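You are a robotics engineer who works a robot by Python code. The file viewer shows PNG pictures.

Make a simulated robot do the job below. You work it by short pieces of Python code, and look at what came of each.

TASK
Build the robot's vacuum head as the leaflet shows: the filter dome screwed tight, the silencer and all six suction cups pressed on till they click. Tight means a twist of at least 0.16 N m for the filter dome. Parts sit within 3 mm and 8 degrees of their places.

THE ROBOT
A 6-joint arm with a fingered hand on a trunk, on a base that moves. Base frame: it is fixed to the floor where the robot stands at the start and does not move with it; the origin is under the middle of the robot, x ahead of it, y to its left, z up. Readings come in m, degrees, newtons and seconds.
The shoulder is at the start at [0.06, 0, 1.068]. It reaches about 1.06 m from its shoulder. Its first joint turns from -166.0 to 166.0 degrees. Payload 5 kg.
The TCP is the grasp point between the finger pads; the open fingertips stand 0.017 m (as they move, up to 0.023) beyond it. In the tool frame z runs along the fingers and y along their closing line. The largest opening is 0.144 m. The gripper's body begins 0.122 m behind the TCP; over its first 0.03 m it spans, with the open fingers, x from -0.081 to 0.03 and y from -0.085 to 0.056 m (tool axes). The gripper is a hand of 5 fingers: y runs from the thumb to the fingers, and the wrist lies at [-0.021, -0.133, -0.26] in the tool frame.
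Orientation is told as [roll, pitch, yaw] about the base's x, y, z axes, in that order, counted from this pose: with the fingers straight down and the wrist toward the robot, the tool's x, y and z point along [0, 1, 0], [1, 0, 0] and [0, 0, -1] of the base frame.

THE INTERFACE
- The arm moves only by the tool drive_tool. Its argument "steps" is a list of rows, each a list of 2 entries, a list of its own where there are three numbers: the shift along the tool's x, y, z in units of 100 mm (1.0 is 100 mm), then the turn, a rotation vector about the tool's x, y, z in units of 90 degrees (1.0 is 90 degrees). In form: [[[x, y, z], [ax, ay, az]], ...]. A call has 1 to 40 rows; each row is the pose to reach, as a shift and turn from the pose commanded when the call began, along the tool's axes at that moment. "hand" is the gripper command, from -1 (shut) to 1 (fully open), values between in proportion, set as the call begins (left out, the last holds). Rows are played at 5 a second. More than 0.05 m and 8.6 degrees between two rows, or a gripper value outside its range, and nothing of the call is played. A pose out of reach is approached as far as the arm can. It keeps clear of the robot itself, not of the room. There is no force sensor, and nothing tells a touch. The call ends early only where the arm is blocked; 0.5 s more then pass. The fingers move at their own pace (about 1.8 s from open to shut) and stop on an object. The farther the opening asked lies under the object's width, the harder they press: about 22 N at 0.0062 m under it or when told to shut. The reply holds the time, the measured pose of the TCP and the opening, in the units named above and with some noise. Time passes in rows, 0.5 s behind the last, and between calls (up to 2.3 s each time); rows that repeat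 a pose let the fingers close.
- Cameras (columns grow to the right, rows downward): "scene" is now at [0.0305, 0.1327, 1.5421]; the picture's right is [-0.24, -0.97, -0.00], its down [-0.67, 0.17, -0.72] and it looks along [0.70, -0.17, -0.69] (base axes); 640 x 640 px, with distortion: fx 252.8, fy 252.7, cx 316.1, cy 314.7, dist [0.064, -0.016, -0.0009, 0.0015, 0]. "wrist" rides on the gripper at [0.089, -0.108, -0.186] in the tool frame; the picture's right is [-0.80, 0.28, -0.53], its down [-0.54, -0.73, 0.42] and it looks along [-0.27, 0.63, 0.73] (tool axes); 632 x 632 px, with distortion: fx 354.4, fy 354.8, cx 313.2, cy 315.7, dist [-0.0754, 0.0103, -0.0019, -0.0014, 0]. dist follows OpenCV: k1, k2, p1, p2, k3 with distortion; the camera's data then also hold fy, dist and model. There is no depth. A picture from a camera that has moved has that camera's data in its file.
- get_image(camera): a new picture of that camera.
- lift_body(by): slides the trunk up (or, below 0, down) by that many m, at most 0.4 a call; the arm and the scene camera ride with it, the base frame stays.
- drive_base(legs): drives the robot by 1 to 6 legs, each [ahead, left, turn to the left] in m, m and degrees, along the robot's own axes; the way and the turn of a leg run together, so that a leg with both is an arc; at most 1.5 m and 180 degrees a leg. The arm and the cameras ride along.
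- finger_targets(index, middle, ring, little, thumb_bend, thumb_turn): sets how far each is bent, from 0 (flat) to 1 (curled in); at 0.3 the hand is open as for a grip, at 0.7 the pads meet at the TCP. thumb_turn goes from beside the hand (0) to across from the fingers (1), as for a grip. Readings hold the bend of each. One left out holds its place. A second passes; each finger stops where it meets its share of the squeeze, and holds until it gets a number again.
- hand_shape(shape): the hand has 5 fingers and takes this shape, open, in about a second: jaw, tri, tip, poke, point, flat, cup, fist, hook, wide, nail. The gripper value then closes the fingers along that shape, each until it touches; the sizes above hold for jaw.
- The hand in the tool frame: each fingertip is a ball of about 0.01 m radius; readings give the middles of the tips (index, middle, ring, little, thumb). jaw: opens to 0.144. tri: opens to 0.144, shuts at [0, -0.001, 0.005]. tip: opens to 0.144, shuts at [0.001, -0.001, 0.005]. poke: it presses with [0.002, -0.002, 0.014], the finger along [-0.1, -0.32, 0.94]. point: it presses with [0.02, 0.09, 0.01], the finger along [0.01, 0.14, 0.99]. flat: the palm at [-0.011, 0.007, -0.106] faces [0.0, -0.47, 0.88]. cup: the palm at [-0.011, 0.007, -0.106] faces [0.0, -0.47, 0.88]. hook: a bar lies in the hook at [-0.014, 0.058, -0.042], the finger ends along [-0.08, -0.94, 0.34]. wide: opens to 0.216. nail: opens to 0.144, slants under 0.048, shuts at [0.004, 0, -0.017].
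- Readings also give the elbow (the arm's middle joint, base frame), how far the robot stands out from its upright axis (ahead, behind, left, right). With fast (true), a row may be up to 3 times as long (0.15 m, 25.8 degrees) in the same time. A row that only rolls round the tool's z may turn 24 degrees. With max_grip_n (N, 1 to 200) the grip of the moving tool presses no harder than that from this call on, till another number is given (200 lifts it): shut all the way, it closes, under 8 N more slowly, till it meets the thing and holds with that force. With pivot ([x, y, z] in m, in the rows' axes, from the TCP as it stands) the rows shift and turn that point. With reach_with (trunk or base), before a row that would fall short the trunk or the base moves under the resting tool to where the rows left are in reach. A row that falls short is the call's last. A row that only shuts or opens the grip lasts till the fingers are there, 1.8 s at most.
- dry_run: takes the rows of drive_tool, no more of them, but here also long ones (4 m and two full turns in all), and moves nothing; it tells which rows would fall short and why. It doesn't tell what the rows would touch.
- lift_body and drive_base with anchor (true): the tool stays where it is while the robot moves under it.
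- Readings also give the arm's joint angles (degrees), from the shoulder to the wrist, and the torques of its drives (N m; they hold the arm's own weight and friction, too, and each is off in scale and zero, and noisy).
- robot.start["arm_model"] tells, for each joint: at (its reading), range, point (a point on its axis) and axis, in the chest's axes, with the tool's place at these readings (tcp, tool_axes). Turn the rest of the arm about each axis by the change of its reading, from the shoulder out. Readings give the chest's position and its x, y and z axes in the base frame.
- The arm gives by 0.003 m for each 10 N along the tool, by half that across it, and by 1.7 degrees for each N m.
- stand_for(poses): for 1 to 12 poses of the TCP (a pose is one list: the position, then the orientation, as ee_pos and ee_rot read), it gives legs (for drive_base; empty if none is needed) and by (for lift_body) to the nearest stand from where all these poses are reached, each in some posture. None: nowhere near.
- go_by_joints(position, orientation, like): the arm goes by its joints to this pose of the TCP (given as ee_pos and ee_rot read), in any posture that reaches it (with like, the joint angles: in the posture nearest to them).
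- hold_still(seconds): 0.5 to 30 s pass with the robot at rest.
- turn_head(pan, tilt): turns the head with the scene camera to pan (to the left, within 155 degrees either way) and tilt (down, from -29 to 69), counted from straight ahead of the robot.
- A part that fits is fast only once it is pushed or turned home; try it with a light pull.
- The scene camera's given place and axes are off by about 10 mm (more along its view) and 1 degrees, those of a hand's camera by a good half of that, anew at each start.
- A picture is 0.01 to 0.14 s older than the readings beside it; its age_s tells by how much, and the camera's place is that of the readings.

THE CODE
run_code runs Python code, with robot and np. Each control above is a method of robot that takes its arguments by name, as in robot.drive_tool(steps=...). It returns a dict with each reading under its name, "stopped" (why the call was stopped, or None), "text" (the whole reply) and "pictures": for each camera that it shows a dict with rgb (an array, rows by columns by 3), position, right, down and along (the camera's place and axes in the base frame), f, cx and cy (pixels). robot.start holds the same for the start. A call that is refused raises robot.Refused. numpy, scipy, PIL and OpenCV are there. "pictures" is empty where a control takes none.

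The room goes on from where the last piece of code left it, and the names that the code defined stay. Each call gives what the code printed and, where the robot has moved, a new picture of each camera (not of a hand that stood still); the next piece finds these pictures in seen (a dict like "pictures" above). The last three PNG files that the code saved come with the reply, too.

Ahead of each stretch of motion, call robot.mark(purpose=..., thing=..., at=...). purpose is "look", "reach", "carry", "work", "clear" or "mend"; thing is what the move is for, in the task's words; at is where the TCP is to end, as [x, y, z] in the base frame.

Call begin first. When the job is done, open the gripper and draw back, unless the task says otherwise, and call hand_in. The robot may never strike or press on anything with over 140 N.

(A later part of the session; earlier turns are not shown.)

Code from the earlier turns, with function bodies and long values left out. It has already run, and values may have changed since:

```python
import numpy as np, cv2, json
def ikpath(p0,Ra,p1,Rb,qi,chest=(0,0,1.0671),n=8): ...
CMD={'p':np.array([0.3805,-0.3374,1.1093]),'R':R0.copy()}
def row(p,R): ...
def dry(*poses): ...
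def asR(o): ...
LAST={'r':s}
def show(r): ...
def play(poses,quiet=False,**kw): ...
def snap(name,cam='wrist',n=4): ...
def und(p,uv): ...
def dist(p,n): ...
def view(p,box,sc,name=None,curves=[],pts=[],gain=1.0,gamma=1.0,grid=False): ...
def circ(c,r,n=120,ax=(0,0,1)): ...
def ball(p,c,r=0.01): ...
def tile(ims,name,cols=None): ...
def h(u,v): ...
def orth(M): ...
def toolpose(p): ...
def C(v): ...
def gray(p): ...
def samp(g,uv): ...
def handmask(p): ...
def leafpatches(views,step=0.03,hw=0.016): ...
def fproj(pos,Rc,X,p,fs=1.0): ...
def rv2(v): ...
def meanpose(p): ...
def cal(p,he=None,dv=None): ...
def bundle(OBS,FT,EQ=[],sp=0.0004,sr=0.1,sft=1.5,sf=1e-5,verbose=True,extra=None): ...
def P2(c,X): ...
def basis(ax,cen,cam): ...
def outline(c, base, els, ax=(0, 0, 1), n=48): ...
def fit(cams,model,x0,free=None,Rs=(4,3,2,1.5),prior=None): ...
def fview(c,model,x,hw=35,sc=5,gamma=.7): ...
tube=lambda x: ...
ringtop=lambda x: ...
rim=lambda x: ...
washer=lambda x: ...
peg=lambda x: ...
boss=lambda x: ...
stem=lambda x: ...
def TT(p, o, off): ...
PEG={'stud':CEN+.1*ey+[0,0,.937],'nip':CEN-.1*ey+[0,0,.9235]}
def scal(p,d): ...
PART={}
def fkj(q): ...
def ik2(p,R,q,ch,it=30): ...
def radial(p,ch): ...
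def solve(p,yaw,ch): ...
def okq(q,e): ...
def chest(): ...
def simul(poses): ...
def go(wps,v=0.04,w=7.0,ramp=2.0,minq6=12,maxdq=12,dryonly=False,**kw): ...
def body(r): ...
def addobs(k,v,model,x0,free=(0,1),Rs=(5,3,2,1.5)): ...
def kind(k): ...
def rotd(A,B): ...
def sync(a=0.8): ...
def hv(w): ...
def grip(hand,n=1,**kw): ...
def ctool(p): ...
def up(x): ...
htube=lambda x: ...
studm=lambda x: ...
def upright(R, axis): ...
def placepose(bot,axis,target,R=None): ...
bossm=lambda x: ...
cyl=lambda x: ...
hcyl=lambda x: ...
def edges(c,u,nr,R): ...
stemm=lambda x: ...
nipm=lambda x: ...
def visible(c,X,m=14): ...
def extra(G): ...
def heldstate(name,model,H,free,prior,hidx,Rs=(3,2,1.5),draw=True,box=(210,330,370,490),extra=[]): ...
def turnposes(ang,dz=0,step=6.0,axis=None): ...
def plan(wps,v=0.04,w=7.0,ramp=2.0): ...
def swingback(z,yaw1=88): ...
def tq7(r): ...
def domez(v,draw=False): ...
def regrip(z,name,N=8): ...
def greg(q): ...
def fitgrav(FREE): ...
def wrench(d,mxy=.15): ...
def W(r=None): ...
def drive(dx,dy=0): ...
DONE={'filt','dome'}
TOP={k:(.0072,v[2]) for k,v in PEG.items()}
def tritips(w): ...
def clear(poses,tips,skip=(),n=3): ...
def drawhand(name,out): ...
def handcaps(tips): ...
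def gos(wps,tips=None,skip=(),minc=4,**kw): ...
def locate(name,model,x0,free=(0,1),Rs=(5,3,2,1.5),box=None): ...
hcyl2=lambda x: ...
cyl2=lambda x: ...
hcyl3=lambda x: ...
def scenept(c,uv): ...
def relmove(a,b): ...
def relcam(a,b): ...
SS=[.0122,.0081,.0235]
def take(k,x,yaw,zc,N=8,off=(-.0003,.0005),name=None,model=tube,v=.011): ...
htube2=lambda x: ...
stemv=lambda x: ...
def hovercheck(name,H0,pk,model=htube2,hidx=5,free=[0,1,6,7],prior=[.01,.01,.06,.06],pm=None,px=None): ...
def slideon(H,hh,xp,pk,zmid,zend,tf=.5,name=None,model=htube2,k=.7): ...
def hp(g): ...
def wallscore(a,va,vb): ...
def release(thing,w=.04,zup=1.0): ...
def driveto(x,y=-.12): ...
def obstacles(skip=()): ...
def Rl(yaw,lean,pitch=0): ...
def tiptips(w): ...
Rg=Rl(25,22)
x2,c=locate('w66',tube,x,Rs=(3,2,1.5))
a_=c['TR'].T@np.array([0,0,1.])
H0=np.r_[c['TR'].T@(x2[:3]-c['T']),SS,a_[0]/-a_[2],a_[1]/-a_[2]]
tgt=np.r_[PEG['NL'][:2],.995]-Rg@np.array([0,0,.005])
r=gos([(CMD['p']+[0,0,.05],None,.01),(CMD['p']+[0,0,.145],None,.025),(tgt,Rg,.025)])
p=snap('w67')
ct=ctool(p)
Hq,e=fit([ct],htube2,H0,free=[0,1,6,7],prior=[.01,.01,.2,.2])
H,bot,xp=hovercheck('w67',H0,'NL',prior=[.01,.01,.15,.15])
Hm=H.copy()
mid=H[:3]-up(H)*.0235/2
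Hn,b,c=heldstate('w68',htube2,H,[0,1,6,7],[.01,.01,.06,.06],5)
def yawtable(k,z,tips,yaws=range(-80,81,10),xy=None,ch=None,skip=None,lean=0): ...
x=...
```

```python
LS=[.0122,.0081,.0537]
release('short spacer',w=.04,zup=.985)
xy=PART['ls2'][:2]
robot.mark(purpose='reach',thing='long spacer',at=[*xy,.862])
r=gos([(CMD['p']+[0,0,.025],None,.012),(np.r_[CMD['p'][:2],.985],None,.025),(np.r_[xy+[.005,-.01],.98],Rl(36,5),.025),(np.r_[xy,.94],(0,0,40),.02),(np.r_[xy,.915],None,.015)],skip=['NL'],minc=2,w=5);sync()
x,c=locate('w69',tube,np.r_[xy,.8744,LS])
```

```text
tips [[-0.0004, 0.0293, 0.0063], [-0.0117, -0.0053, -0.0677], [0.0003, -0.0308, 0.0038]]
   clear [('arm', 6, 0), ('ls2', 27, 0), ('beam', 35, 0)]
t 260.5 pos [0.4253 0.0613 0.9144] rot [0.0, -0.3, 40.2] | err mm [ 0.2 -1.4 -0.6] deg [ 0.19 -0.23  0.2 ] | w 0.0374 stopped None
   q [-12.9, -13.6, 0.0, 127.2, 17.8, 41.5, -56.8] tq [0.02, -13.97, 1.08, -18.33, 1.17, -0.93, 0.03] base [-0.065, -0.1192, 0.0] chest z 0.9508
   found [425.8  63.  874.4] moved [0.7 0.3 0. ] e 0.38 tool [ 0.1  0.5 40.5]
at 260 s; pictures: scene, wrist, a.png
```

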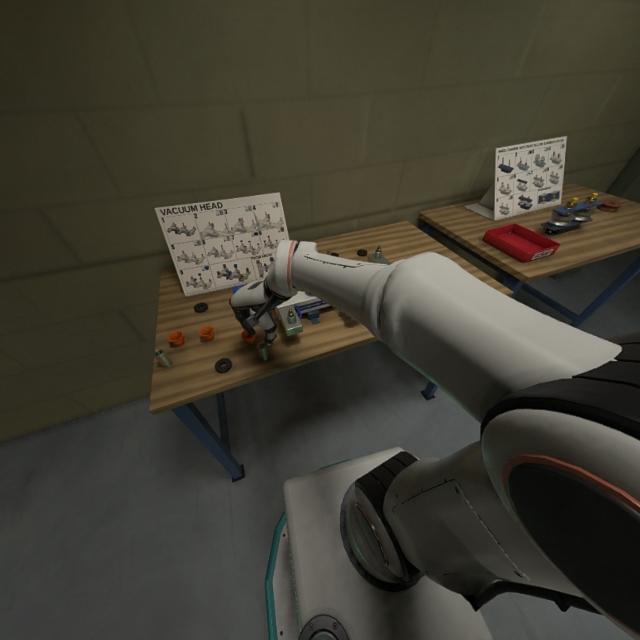

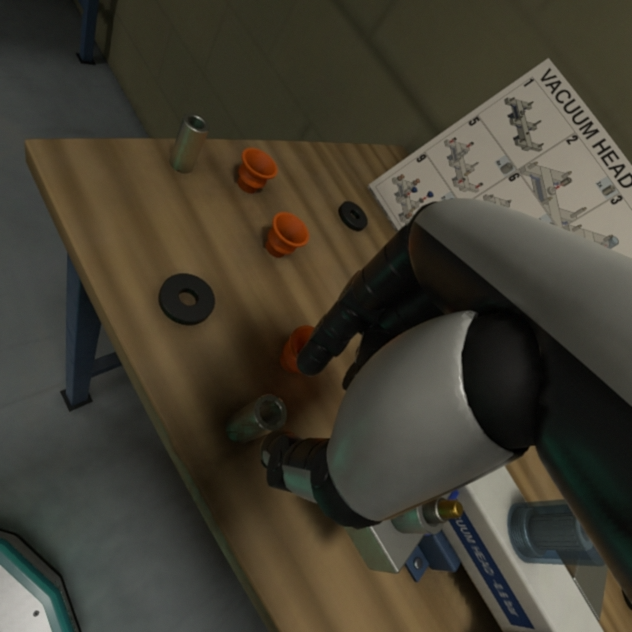

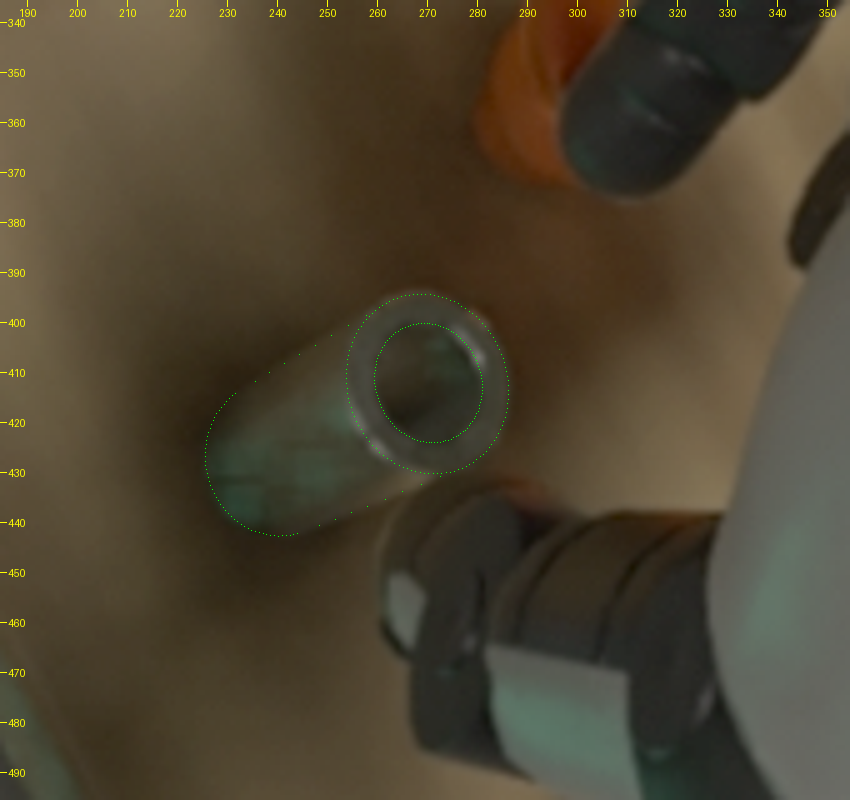

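```python
x2,c=take('ls2',x,40,.860,name='w70',off=(.0005,0))
if not .018<LAST['r']['gripper_width']<.028: raise RuntimeError('grip')
H0=np.r_[c['TR'].T@(x2[:3]-c['T']),LS,0,0]
robot.mark(purpose='carry',thing='long spacer',at=[*PEG['NM'][:2],.95])
r=gos([(CMD['p']+[0,0,.04],None,.015),(CMD['p']+[.02,0,.12],(0,0,35),.03),((.49,.0,1.035),(0,0,25),.03),(np.r_[PEG['NM'][:2],1.056],(0,0,5)),(np.r_[PEG['NM'][:2],1.052],None,.01)],v=.035,minc=2);sync()
H,bot,xp=hovercheck('w71',H0,'NM',prior=[.01,.01,.1,.1])
```

```text
clear [('o3', 19, 0), ('NL', 26, 6), ('arm', 27, 7)]
t 262.1 pos [0.4254 0.0618 0.8661] rot [0.1, 0.0, 39.9] | err mm [-0.7 -0.8  1.1] deg [ 0.08  0.06 -0.1 ] | w 0.0374 stopped None
   q [-13.0, -10.0, 0.0, 131.4, 25.7, 33.6, -61.2] tq [0.17, -15.5, 1.56, -16.96, 1.1, -0.76, 0.05] base [-0.065, -0.1192, 0.0] chest z 0.9507
   F [-0.8  0.1  0.9] M [-0.08 -0.09 -0.06]
t 263.8 pos [0.4253 0.0618 0.8661] rot [0.0, 0.0, 39.9] | err mm [-0.6 -0.8  0.5] deg [-0.08 -0.01  0.02] | w 0.0212 stopped None
   q [-13.0, -10.1, 0.0, 131.5, 25.7, 33.5, -61.2] tq [0.75, -15.22, 1.85, -17.41, 1.09, -0.65, 0.0] base [-0.065, -0.1192, 0.0] chest z 0.9507
   tips [[0.0009, 0.0184, 0.0061], [-0.0116, -0.0052, -0.0756], [-0.0004, -0.0226, 0.0037]]
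   F [-1.1 -0.7  1.9] M [-0.01 -0.    0.03]
   found [425.1  62.1 874.4] moved [-0.7 -0.9  0. ] e 0.27 tool [-0.  -0.8 -8.6]
   clear [('arm', 29, 7), ('o3', 29, 0), ('NL', 30, 6)]
t 267.8 pos [ 0.491  -0.2316  1.0532] rot [0.2, 0.1, 5.3] | err mm [ 1.8 -0.6  1.2] deg [0.19 0.12 0.3 ] | w 0.0194 stopped None
   q [22.2, -9.9, 0.0, 104.3, 3.3, 62.8, -51.8] tq [-0.18, -16.33, 0.9, -18.83, 1.2, -1.06, 0.01] base [-0.065, -0.1192, 0.0] chest z 0.9518
   held [ 0.9 -0.5 -8.6] tilt [0.  0.9] bot [ 0.9 -1.3 45.1] e 0.15 | peg off [-0.  -0.3] e 0.09
at 268 s; pictures: scene, wrist, a.png
```

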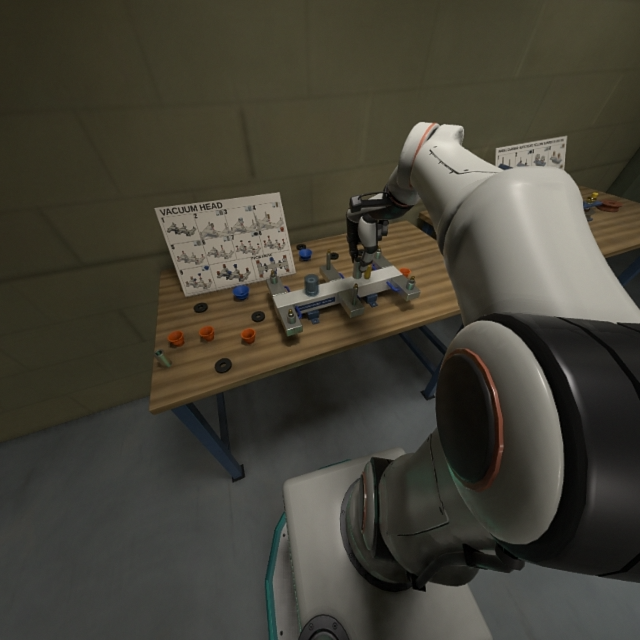

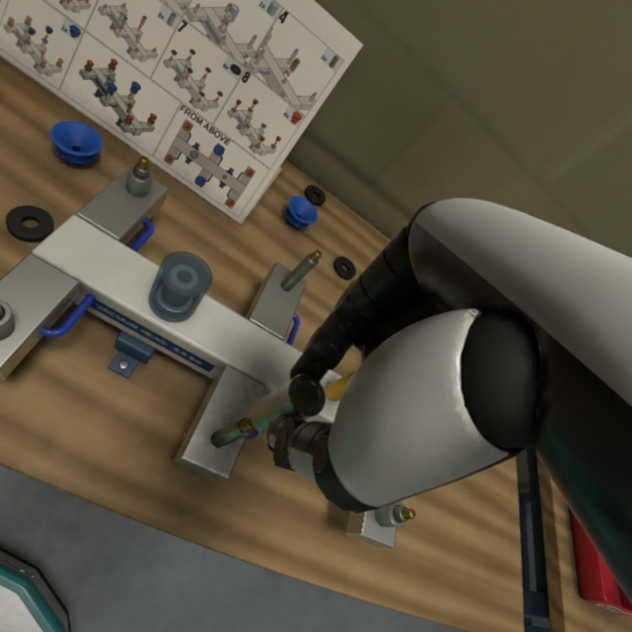

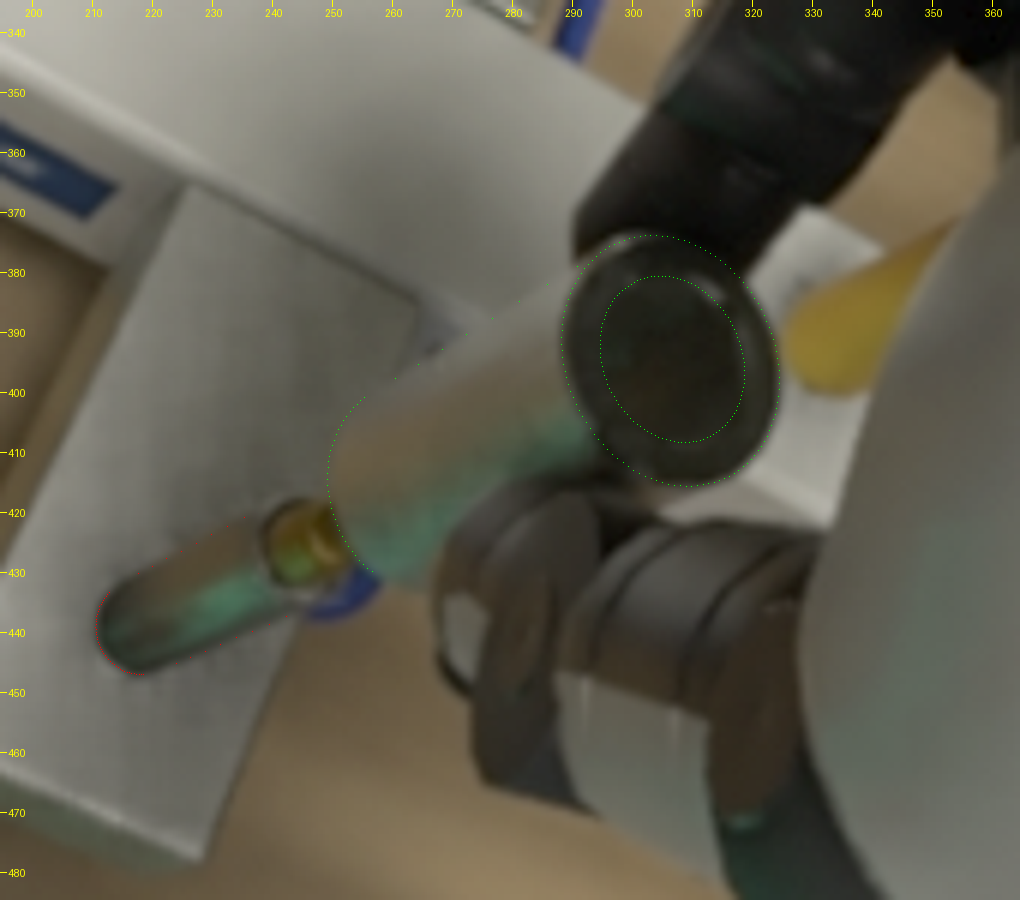

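```python
ok=slideon(H,.0537,xp,'NM',.958,.9062,tf=.9)
Hn,b,c=heldstate('w72',htube2,H,[0,1,6,7],[.01,.01,.06,.06],5)
```

```text
t 270.1 pos [ 0.4901 -0.232   1.0021] rot [-0.3, -0.7, 5.0] | err mm [ 0.2 -0.  -1. ] deg [-0.31  0.1  -0.26] | w 0.0194 stopped None
   q [22.2, -10.3, 0.0, 112.1, 8.6, 53.5, -52.6] tq [0.19, -16.69, 0.63, -18.51, 1.16, -1.09, 0.01] base [-0.065, -0.1192, 0.0] chest z 0.9518
   F [-0.3  0.4  0.3] M [-0.12 -0.02 -0.03]
t 272.2 pos [ 0.4901 -0.2326  0.9502] rot [-0.3, -0.7, 5.0] | err mm [ 0.2 -0.6 -1.1] deg [-0.31  0.1  -0.26] | w 0.0194 stopped None
   q [22.1, -8.8, 0.0, 117.9, 14.1, 45.4, -54.7] tq [0.64, -16.46, 1.41, -18.82, 1.09, -0.79, -0.03] base [-0.065, -0.1192, 0.0] chest z 0.9518
   F [-1.2  0.1  1.4] M [0.01 0.06 0.09]
   held [-0.2  0.1 -8.6] tilt [-1.3  1.5] e 0.21 | bottom [ 489.1 -231.2  905.7] lean [ 0.8 -1. ] T-cmd [-0.1  0.  -0.5]
at 272 s; pictures: scene, wrist, a.png
```

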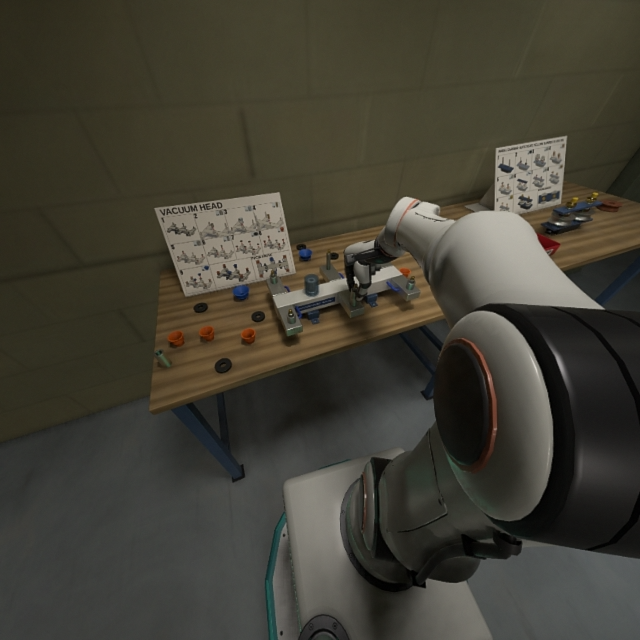

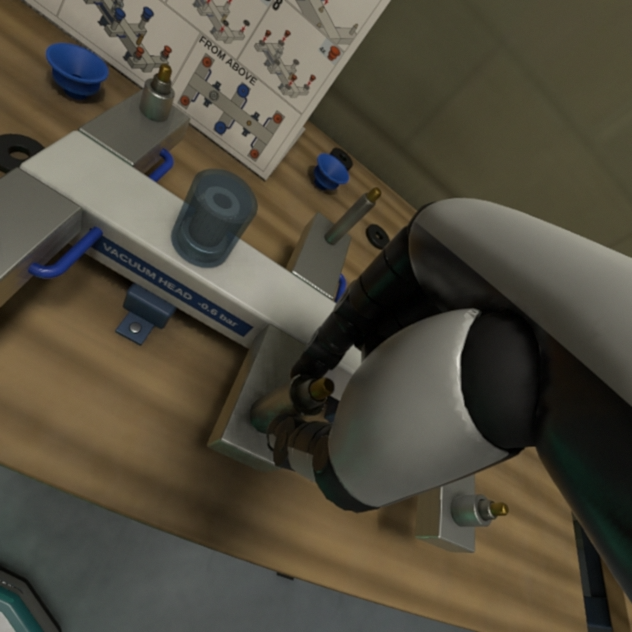

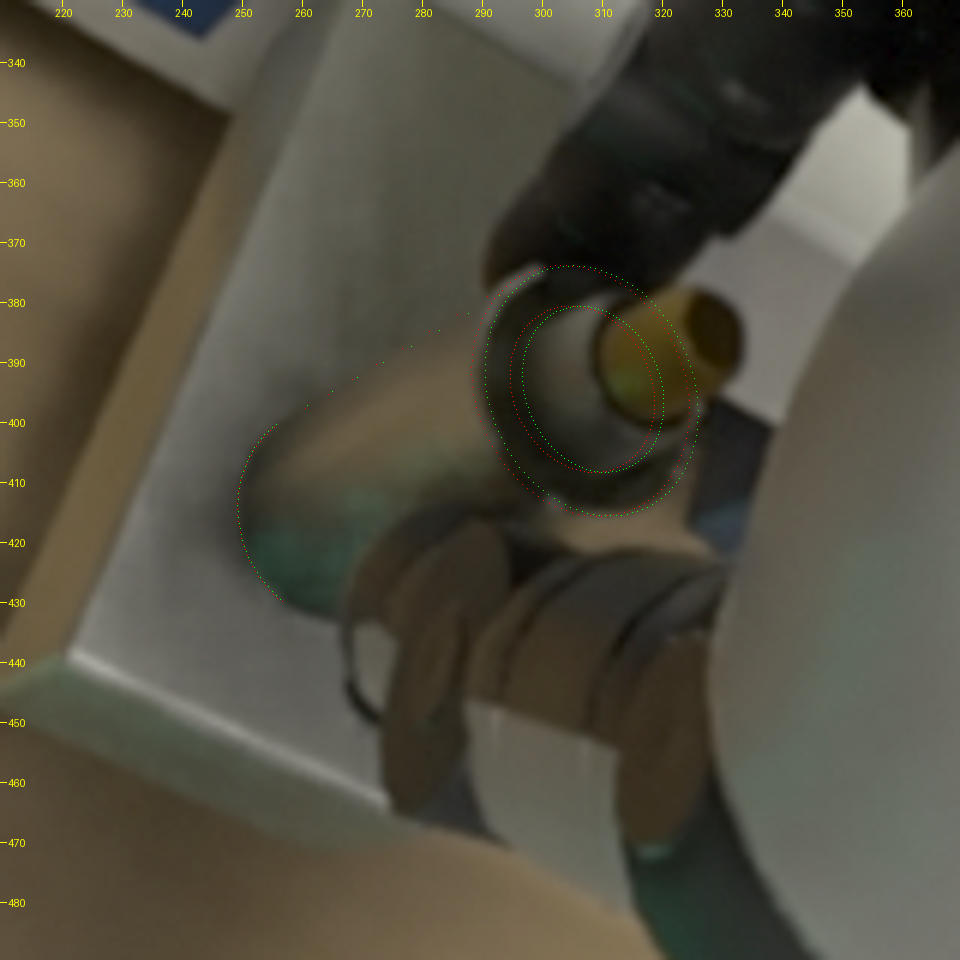

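```python
TOP['NM']=(.0122,.98)
release('long spacer',zup=1.02)
xy=PART['ls1'][:2]
robot.mark(purpose='reach',thing='long spacer',at=[*xy,.865])
r=gos([(CMD['p']+[0,0,.025],None,.012),(np.r_[CMD['p'][:2]+[.003,0],1.025],None,.03),((.51,0,1.015),(0,0,20),.045),((.49,.22,.975),(0,0,32),.045),(np.r_[xy,.945],(0,0,35)),(np.r_[xy,.915],None,.015)],skip=['NM'],minc=2);sync()
x,c=locate('w73',tube,np.r_[xy,.8744,LS])
```

```text
tips [[0.0007, 0.0297, 0.006], [-0.0116, -0.0041, -0.069], [0.0001, -0.0309, 0.0047]]
   clear [('ls1', 25, 0), ('arm', 32, 0), ('beam', 47, 0)]
t 279.0 pos [0.473  0.3318 0.9146] rot [-0.4, 0.1, 34.9] | err mm [ 0.4  0.2 -0.4] deg [-0.39 -0.15 -0.1 ] | w 0.0395 stopped None
   q [-43.5, 13.6, 0.0, 97.4, -19.7, 38.1, 5.4] tq [0.89, -25.76, 1.29, -18.12, -0.24, -1.63, 0.0] base [-0.065, -0.1192, 0.0] chest z 0.951
   found [474.7 332.5 874.4] moved [2.1 0.8 0. ] e 0.14 tool [-1.   2.1 40.2]
at 279 s; pictures: scene, wrist, a.png
```

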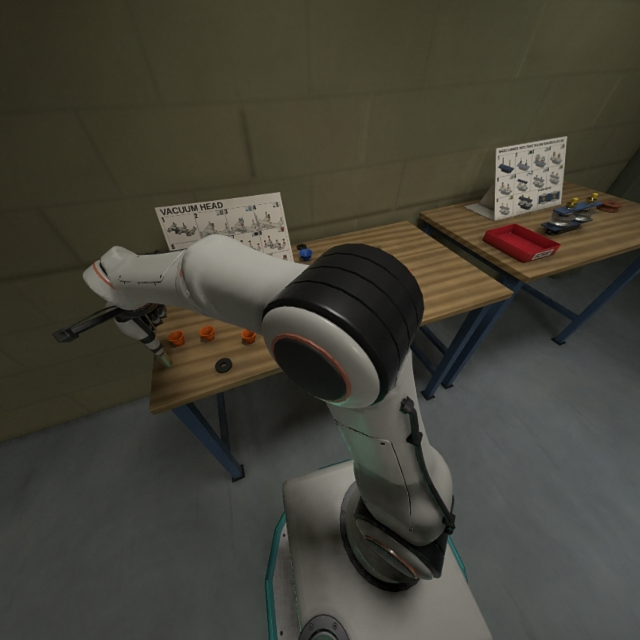

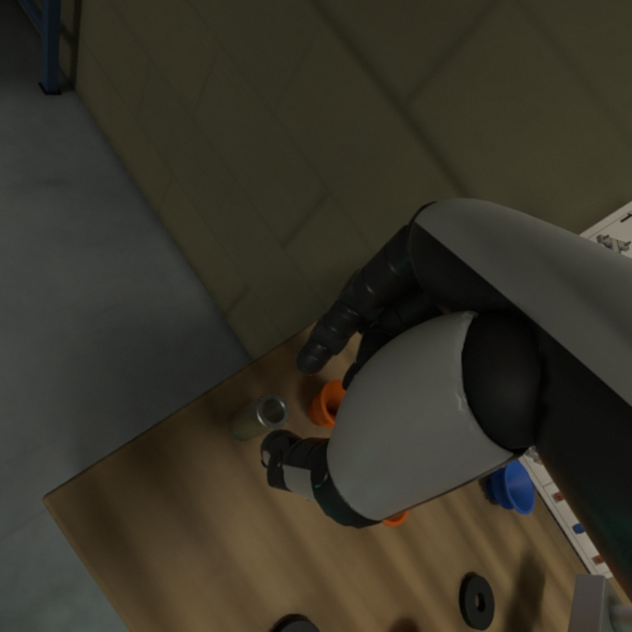

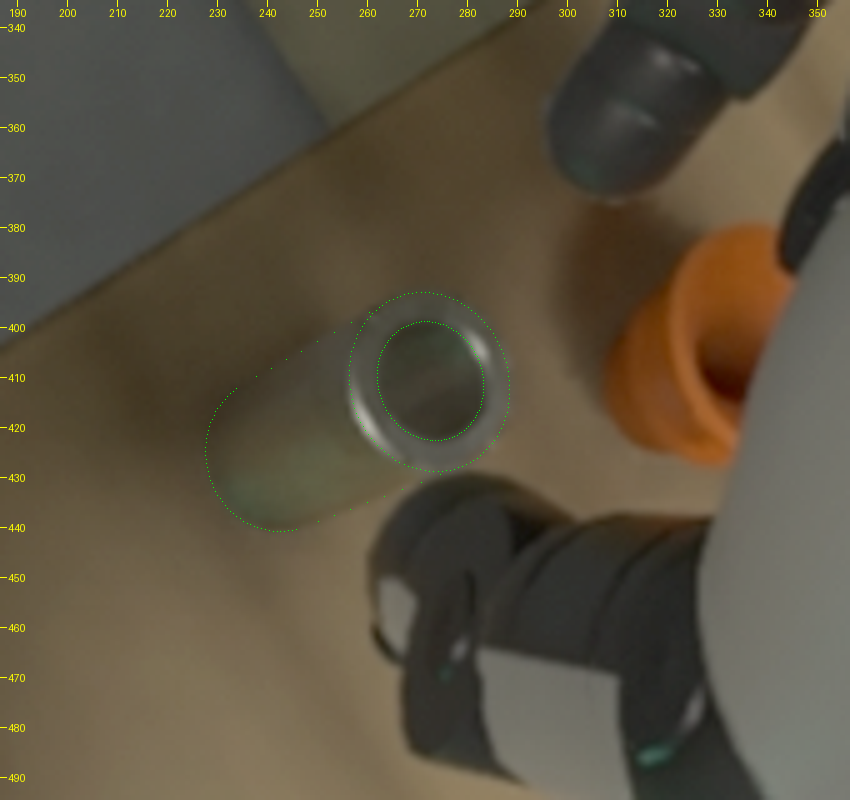

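```python
x2,c=take('ls1',x,35,.860,name='w74',off=(.0005,0))
if not .018<LAST['r']['gripper_width']<.028: raise RuntimeError('grip')
H0=np.r_[c['TR'].T@(x2[:3]-c['T']),LS,0,0]
robot.mark(purpose='carry',thing='long spacer',at=[*PEG['FM'][:2],.95])
r=gos([(CMD['p']+[0,0,.04],None,.015),(CMD['p']+[.02,-.03,.11],(0,0,32),.035),((.6,.04,1.05),(0,0,12),.042),(np.r_[PEG['FM'][:2],1.056],(0,0,-3)),(np.r_[PEG['FM'][:2],1.052],None,.01)],v=.04,minc=2);sync()
H,bot,xp=hovercheck('w75',H0,'FM',prior=[.01,.01,.1,.1])
```

```text
clear [('o1', 31, 0), ('o2', 73, 7), ('w6', 109, 8)]
t 280.7 pos [0.4746 0.3322 0.8656] rot [0.0, -0.2, 35.4] | err mm [-0.4  0.2  0.6] deg [ 0.12 -0.16  0.4 ] | w 0.0395 stopped None
   q [-43.0, 16.3, 0.0, 101.1, -18.2, 30.2, 8.0] tq [0.74, -27.12, 1.2, -17.65, -0.15, -1.84, 0.03] base [-0.065, -0.1192, 0.0] chest z 0.951
   F [-0.1 -0.2  0.2] M [ 0.01 -0.04 -0.02]
t 282.2 pos [0.4745 0.3321 0.8655] rot [0.0, -0.2, 35.4] | err mm [-0.2 -0.2 -0.2] deg [ 0.05 -0.04  0.08] | w 0.0187 stopped None
   q [-43.1, 16.3, 0.0, 101.1, -18.2, 30.2, 8.0] tq [0.59, -26.78, 1.41, -17.87, -0.12, -1.74, 0.0] base [-0.065, -0.1192, 0.0] chest z 0.9509
   tips [[0.001, 0.0178, 0.0053], [-0.0119, -0.0051, -0.0737], [-0.0015, -0.0223, 0.0035]]
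   F [-0.4 -0.2  0.3] M [-0.02  0.    0.01]
   found [474.4 331.4 874.4] moved [-0.3 -1.   0. ] e 0.19 tool [-0.6 -0.6 -8.7]
   clear [('o1', 35, 0), ('FM', 57, 0), ('o2', 77, 7)]
t 287.4 pos [ 0.6845 -0.2094  1.0479] rot [-0.1, 0.4, -3.0] | err mm [-3.4 -1.4 -4.1] deg [-0.08  0.4   0.  ] | w 0.0191 stopped None
   q [10.7, 18.9, 0.0, 71.4, -11.2, 62.5, -26.4] tq [0.25, -28.67, 1.76, -18.56, 0.48, -1.62, -0.01] base [-0.065, -0.1192, 0.0] chest z 0.9519
   held [-0.1 -0.1 -8.7] tilt [-1.   1.1] bot [ 0.8 -1.1 45. ] e 0.19 | peg off [-0.4 -0.7] e 0.11
at 287 s; pictures: scene, wrist, a.png
```

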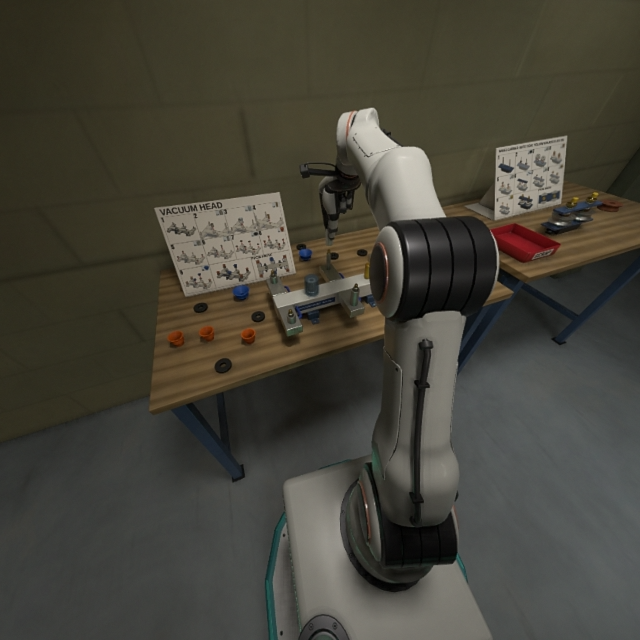

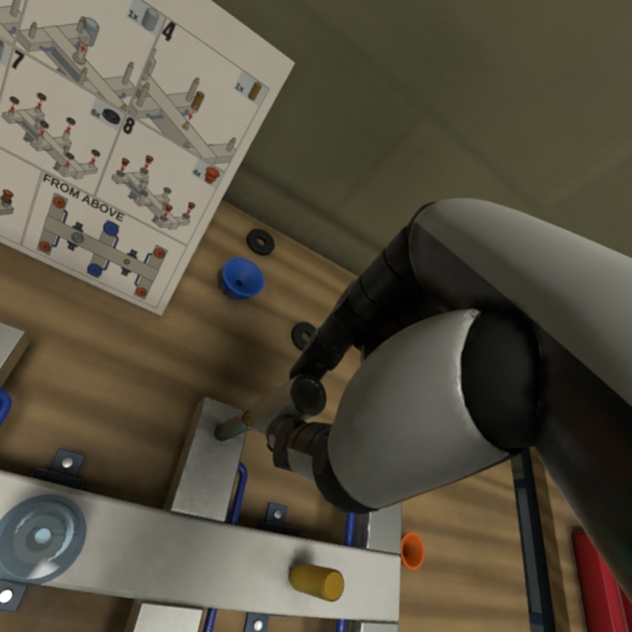

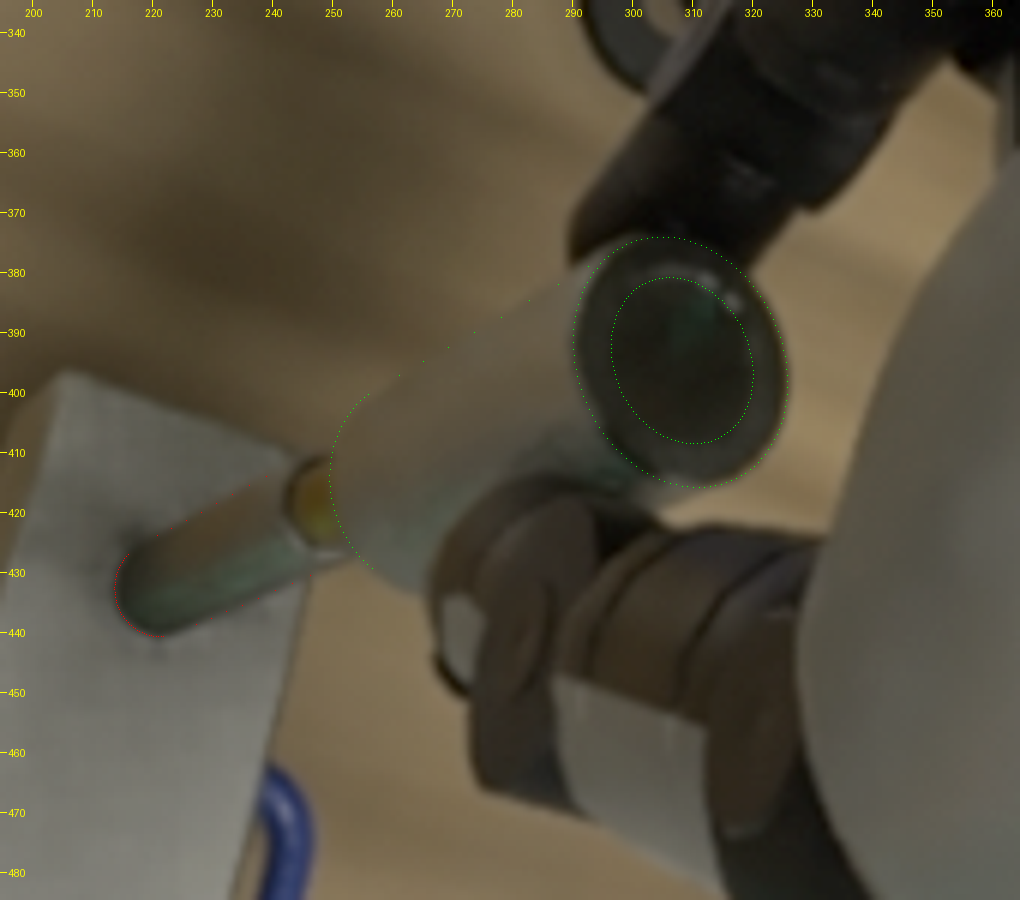

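```python
ok=slideon(H,.0537,xp,'FM',.958,.9062,tf=.9)
print(ok)
print(heldstate('w76',htube2,H,[0,1,6,7],[.01,.01,.06,.06],5))
```

```text
[202, 205, 202],
        ...,
        [104,  86,  59],
        [106,  87,  58],
        [108,  87,  58]],

       [[202, 206, 202],
        [201, 204, 202],
        [202, 205, 202],
        ...,
        [100,  82,  56],
        [107,  87,  60],
        [107,  87,  58]],

       [[201, 204, 201],
        [200, 203, 200],
        [200, 203, 201],
        ...,
        [101,  83,  58],
        [108,  88,  61],
        [107,  87,  58]]], shape=(632, 632, 3), dtype=uint8), 'ee': array([ 0.6894, -0.2094,  0.9498]), 'eR': array([[ 0.0527,  0.9984,  0.0201],
       [ 0.9985, -0.0523, -0.0168],
       [-0.0157,  0.0209, -0.9997]]), 'cp': array([ 0.6879, -0.2086,  0.9512]), 'cR': array([[ 0.0525,  0.9985,  0.0164],
       [ 0.9985, -0.0522, -0.0167],
       [-0.0158,  0.0173, -0.9997]]), 'tips': array([[ 0.001 ,  0.0178,  0.0053],
       [-0.0119, -0.0044, -0.0836],
       [-0.0353, -0.0076, -0.0928],
       [-0.0518, -0.0079, -0.0989],
       [ 0.0007, -0.0228,  0.0036]]), 'rd': {'stopped': None, 'text': "t: 291.6\nee_pos: [0.6894, -0.2094, 0.9498]\nee_rot: [-0.9, -1.2, -3.0]\ngripper_width: 0.0191\nshape: tip\nbend: [0.65, 1.0, 1.0, 1.0, 0.64, 1.0]\nfingertips: [[0.001, 0.0178, 0.0053], [-0.0119, -0.0044, -0.0836], [-0.0353, -0.0076, -0.0928], [-0.0518, -0.0079, -0.0989], [0.0007, -0.0228, 0.0036]]\njoint angles: [10.3, 18.8, 0.0, 85.6, -5.1, 43.7, -22.6]\njoint torques: [-0.08, -29.53, 1.27, -19.22, 0.65, -1.45, 0.08]\nelbow: [0.1478, -0.1469, 1.2737]\njoints allow a turn about the tool's z of: [110.0, -80.0]\ntrunk travel left (down, up): [-0.36, 0.23]\nrobot x, y, heading: [-0.065, -0.1192, 0.0]\nstands out: [0.809, 0.319, 0.319, 0.319]\nchest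 position: [-0.0606, -0.1189, 0.9519]\nchest axes: [[1.0, 0.0009, -0.0014], [-0.0009, 1.0, -0.0001], [0.0014, 0.0001, 1.0]]\nhead pan, tilt: [-14.0, 43.9]", 't': 291.6, 'ee_pos': [0.6894, -0.2094, 0.9498], 'ee_rot': [-0.9, -1.2, -3.0], 'gripper_width': 0.0191, 'shape': 'tip', 'bend': [0.65, 1.0, 1.0, 1.0, 0.64, 1.0], 'fingertips': [[0.001, 0.0178, 0.0053], [-0.0119, -0.0044, -0.0836], [-0.0353, -0.0076, -0.0928], [-0.0518, -0.0079, -0.0989], [0.0007, -0.0228, 0.0036]], 'joint angles': [10.3, 18.8, 0.0, 85.6, -5.1, 43.7, -22.6], 'joint torques': [-0.08, -29.53, 1.27, -19.22, 0.65, -1.45, 0.08], 'elbow': [0.1478, -0.1469, 1.2737], "joints allow a turn about the tool's z of": [110.0, -80.0], 'trunk travel left (down, up)': [-0.36, 0.23], 'robot x, y, heading': [-0.065, -0.1192, 0.0], 'stands out': [0.809, 0.319, 0.319, 0.319], 'chest position': [-0.0606, -0.1189, 0.9519], 'chest axes': [[1.0, 0.0009, -0.0014], [-0.0009, 1.0, -0.0001], [0.0014, 0.0001, 1.0]], 'head pan, tilt': [-14.0, 43.9]}, 'raw': {'position': array([ 0.5799, -0.1097,  1.1324]), 'right': array([ 0.2311, -0.8008,  0.5525]), 'down': array([-0.7443, -0.5113, -0.4298]), 'along': array([ 0.6267, -0.3119, -0.7141]), 'f': 354.4, 'cx': 313.2, 'cy': 315.7, 'fy': 354.8, 'dist': array([-0.0754,  0.0103, -0.0019, -0.0014,  0.    ]), 'model': 'radial', 'age_s': 0.039, 'rgb': array([[[139, 131, 116],
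        [143, 135, 120],
        [144, 136, 120],
        ...,
        [ 84,  80,  58],
        [ 84,  79,  58],
        [ 85,  79,  58]],

       [[141, 134, 118],
        [143, 136, 120],
        [144, 136, 120],
        ...,
        [ 84,  80,  58],
        [ 84,  79,  57],
        [ 84,  79,  57]],

       [[143, 136, 120],
        [143, 136, 120],
        [143, 136, 120],
        ...,
        [ 85,  80,  58],
        [ 84,  79,  57],
        [ 85,  80,  58]],

       ...,

       [[202, 205, 202],
        [202, 205, 202],
        [202, 205, 202],
        ...,
        [104,  86,  59],
        [106,  87,  58],
        [108,  87,  58]],

       [[202, 206, 202],
        [201, 204, 202],
        [202, 205, 202],
        ...,
        [100,  82,  56],
        [107,  87,  60],
        [107,  87,  58]],

       [[201, 204, 201],
        [200, 203, 200],
        [200, 203, 201],
        ...,
        [101,  83,  58],
        [108,  88,  61],
        [107,  87,  58]]], shape=(632, 632, 3), dtype=uint8), 'ee': array([ 0.6894, -0.2094,  0.9498]), 'eR': array([[ 0.0527,  0.9984,  0.0201],
       [ 0.9985, -0.0523, -0.0168],
       [-0.0157,  0.0209, -0.9997]]), 'cp': array([ 0.6879, -0.2086,  0.9512]), 'cR': array([[ 0.0525,  0.9985,  0.0164],
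       [ 0.9985, -0.0522, -0.0167],
       [-0.0158,  0.0173, -0.9997]]), 'tips': array([[ 0.001 ,  0.0178,  0.0053],
       [-0.0119, -0.0044, -0.0836],
       [-0.0353, -0.0076, -0.0928],
       [-0.0518, -0.0079, -0.0989],
       [ 0.0007, -0.0228,  0.0036]]), 'rd': {'stopped': None, 'text': "t: 291.6\nee_pos: [0.6894, -0.2094, 0.9498]\nee_rot: [-0.9, -1.2, -3.0]\ngripper_width: 0.0191\nshape: tip\nbend: [0.65, 1.0, 1.0, 1.0, 0.64, 1.0]\nfingertips: [[0.001, 0.0178, 0.0053], [-0.0119, -0.0044, -0.0836], [-0.0353, -0.0076, -0.0928], [-0.0518, -0.0079, -0.0989], [0.0007, -0.0228, 0.0036]]\njoint angles: [10.3, 18.8, 0.0, 85.6, -5.1, 43.7, -22.6]\njoint torques: [-0.08, -29.53, 1.27, -19.22, 0.65, -1.45, 0.08]\nelbow: [0.1478, -0.1469, 1.2737]\njoints allow a turn about the tool's z of: [110.0, -80.0]\ntrunk travel left (down, up): [-0.36, 0.23]\nrobot x, y, heading: [-0.065, -0.1192, 0.0]\nstands out: [0.809, 0.319, 0.319, 0.319]\nchest position: [-0.0606, -0.1189, 0.9519]\nchest axes: [[1.0, 0.0009, -0.0014], [-0.0009, 1.0, -0.0001], [0.0014, 0.0001, 1.0]]\nhead pan, tilt: [-14.0, 43.9]", 't': 291.6, 'ee_pos': [0.6894, -0.2094, 0.9498], 'ee_rot': [-0.9, -1.2, -3.0], 'gripper_width': 0.0191, 'shape': 'tip', 'bend': [0.65, 1.0, 1.0, 1.0, 0.64, 1.0], 'fingertips': [[0.001, 0.0178, 0.0053], [-0.0119, -0.0044, -0.0836], [-0.0353, -0.0076, -0.0928], [-0.0518, -0.0079, -0.0989], [0.0007, -0.0228, 0.0036]], 'joint angles': [10.3, 18.8, 0.0, 85.6, -5.1, 43.7, -22.6], 'joint torques': [-0.08, -29.53, 1.27, -19.22, 0.65, -1.45, 0.08], 'elbow': [0.1478, -0.1469, 1.2737], "joints allow a turn about the tool's z of": [110.0, -80.0], 'trunk travel left (down, up)': [-0.36, 0.23], 'robot x, y, heading': [-0.065, -0.1192, 0.0], 'stands out': [0.809, 0.319, 0.319, 0.319], 'chest position':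 [-0.0606, -0.1189, 0.9519], 'chest axes': [[1.0, 0.0009, -0.0014], [-0.0009, 1.0, -0.0001], [0.0014, 0.0001, 1.0]], 'head pan, tilt': [-14.0, 43.9]}, 'sm': array([[[189.4818, 184.2503, 173.3113],
        [190.7006, 185.4673, 174.5253],
        [191.5018, 186.1438, 174.9204],
        ...,
        [146.3587, 142.5774, 121.552 ],
        [146.4526, 142.0829, 121.3205],
        [146.7414, 141.9407, 121.2656]],

       [[190.0732, 185.2016, 173.9579],
        [190.8313, 185.9043, 174.6862],
        [191.4174, 186.206 , 174.9048],
        ...,
        [146.4515, 142.6504, 121.461 ],
        [146.4271, 142.1089, 120.9134],
        [146.5473, 142.0368, 120.8583]],

       [[190.8457, 186.145 , 174.7639],
        [191.0329, 186.2234, 174.8869],
        [191.163 , 186.32  , 174.8688],
        ...,
        [146.7399, 142.5796, 121.2043],
        [146.547 , 142.2559, 120.9422],
        [146.7429, 142.3806, 121.2048]],

       ...,

       [[226.8641, 228.6974, 226.9884],
        [226.8788, 228.6647, 227.0364],
        [226.9242, 228.6192, 227.1134],
        ...,
        [160.7698, 145.8051, 120.22  ],
        [164.3724, 148.6764, 121.9345],
        [165.3811, 148.9396, 121.7342]],

       [[226.7086, 228.6374, 226.8346],
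        [226.5362, 228.281 , 226.8043],
        [226.6469, 228.3149, 226.8664],
        ...,
        [158.6178, 143.4578, 118.1778],
        [164.3514, 148.3956, 122.632 ],
        [165.2419, 148.9744, 122.2366]],

       [[226.3973, 228.2029, 226.4609],
        [226.1479, 227.8635, 226.3353],
        [226.1493, 227.8334, 226.5223],
        ...,
        [158.2834, 143.0659, 118.235 ],
        [164.6452, 148.6518, 123.2808],
        [165.3267, 149.1146, 122.5208]]], shape=(632, 632, 3), dtype=float32)}, 'T': array([ 0.6884, -0.2082,  0.9501]), 'TR': array([[ 0.0528,  0.9984,  0.0205],
       [ 0.9985, -0.0525, -0.0168],
       [-0.0157,  0.0213, -0.9996]])})
at 292 s; pictures: scene, wrist, a.png
```

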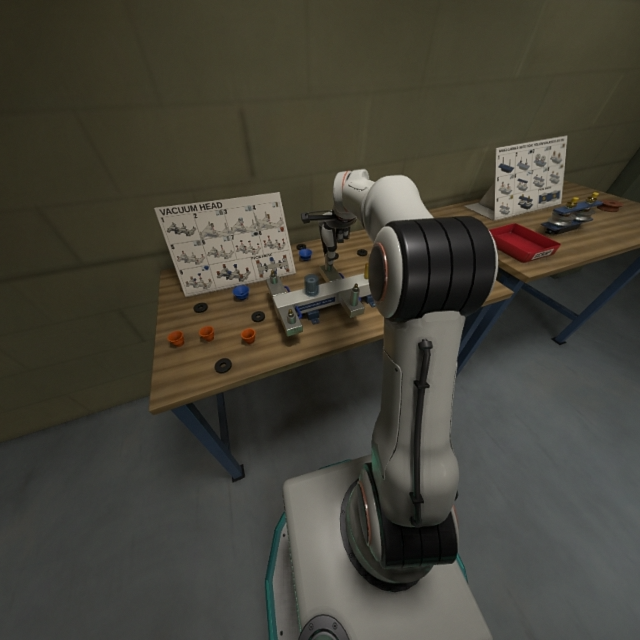

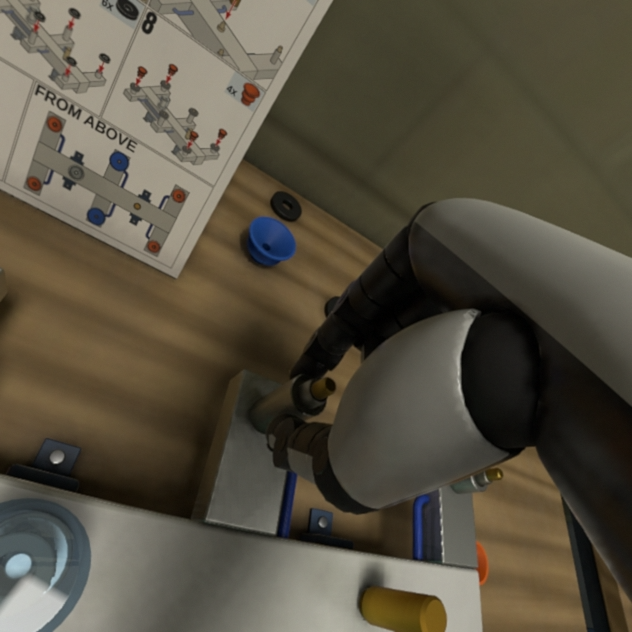

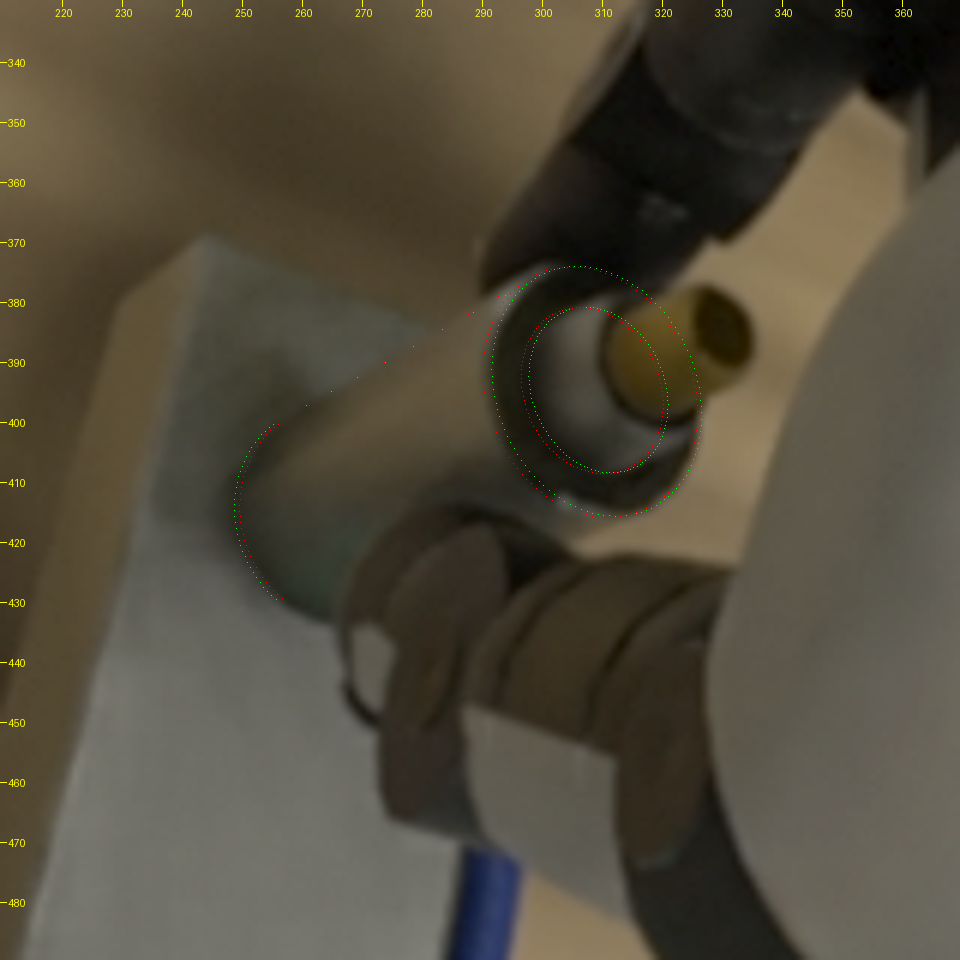

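```python
print(ok)
res=heldstate('w76b',htube2,H,[0,1,6,7],[.01,.01,.06,.06],5)
print(type(res),len(res))
import inspect
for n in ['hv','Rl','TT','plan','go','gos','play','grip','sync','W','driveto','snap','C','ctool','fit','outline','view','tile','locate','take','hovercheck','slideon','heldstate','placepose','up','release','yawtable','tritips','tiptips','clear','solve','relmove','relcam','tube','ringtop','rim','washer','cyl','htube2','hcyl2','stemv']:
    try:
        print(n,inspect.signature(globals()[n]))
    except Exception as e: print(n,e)
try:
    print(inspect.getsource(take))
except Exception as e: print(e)
```

```text
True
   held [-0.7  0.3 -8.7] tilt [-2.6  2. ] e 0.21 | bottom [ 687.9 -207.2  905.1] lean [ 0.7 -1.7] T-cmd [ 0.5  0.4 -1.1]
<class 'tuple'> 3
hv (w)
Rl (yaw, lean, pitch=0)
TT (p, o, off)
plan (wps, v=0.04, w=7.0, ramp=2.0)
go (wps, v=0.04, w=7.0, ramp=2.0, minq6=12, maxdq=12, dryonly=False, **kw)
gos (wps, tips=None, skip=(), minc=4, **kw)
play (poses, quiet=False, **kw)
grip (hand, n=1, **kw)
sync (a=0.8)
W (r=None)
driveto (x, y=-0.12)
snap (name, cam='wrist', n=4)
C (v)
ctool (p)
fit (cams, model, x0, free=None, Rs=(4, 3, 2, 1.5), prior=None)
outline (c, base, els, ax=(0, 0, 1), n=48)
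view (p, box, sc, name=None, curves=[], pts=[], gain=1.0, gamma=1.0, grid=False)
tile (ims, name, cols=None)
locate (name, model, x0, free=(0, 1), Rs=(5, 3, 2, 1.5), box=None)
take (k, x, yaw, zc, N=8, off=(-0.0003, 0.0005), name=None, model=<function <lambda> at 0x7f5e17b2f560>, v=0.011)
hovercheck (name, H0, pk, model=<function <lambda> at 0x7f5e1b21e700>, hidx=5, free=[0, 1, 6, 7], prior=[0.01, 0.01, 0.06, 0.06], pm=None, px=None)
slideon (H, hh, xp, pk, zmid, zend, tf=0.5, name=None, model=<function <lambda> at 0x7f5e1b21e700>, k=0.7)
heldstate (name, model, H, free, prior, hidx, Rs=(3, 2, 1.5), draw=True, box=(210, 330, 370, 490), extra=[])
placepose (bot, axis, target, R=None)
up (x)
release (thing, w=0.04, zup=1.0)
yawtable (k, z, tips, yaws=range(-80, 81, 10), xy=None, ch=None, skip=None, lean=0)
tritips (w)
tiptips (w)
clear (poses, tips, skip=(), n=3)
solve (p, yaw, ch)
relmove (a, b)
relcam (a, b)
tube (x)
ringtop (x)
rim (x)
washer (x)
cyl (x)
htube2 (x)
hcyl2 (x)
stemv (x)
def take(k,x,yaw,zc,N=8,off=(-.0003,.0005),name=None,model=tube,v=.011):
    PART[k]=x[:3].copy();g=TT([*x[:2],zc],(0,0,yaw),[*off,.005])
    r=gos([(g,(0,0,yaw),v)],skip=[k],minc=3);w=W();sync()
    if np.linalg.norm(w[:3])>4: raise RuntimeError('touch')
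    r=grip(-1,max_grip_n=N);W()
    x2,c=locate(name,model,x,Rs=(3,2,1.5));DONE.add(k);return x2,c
at 292 s; pictures: a.png
```

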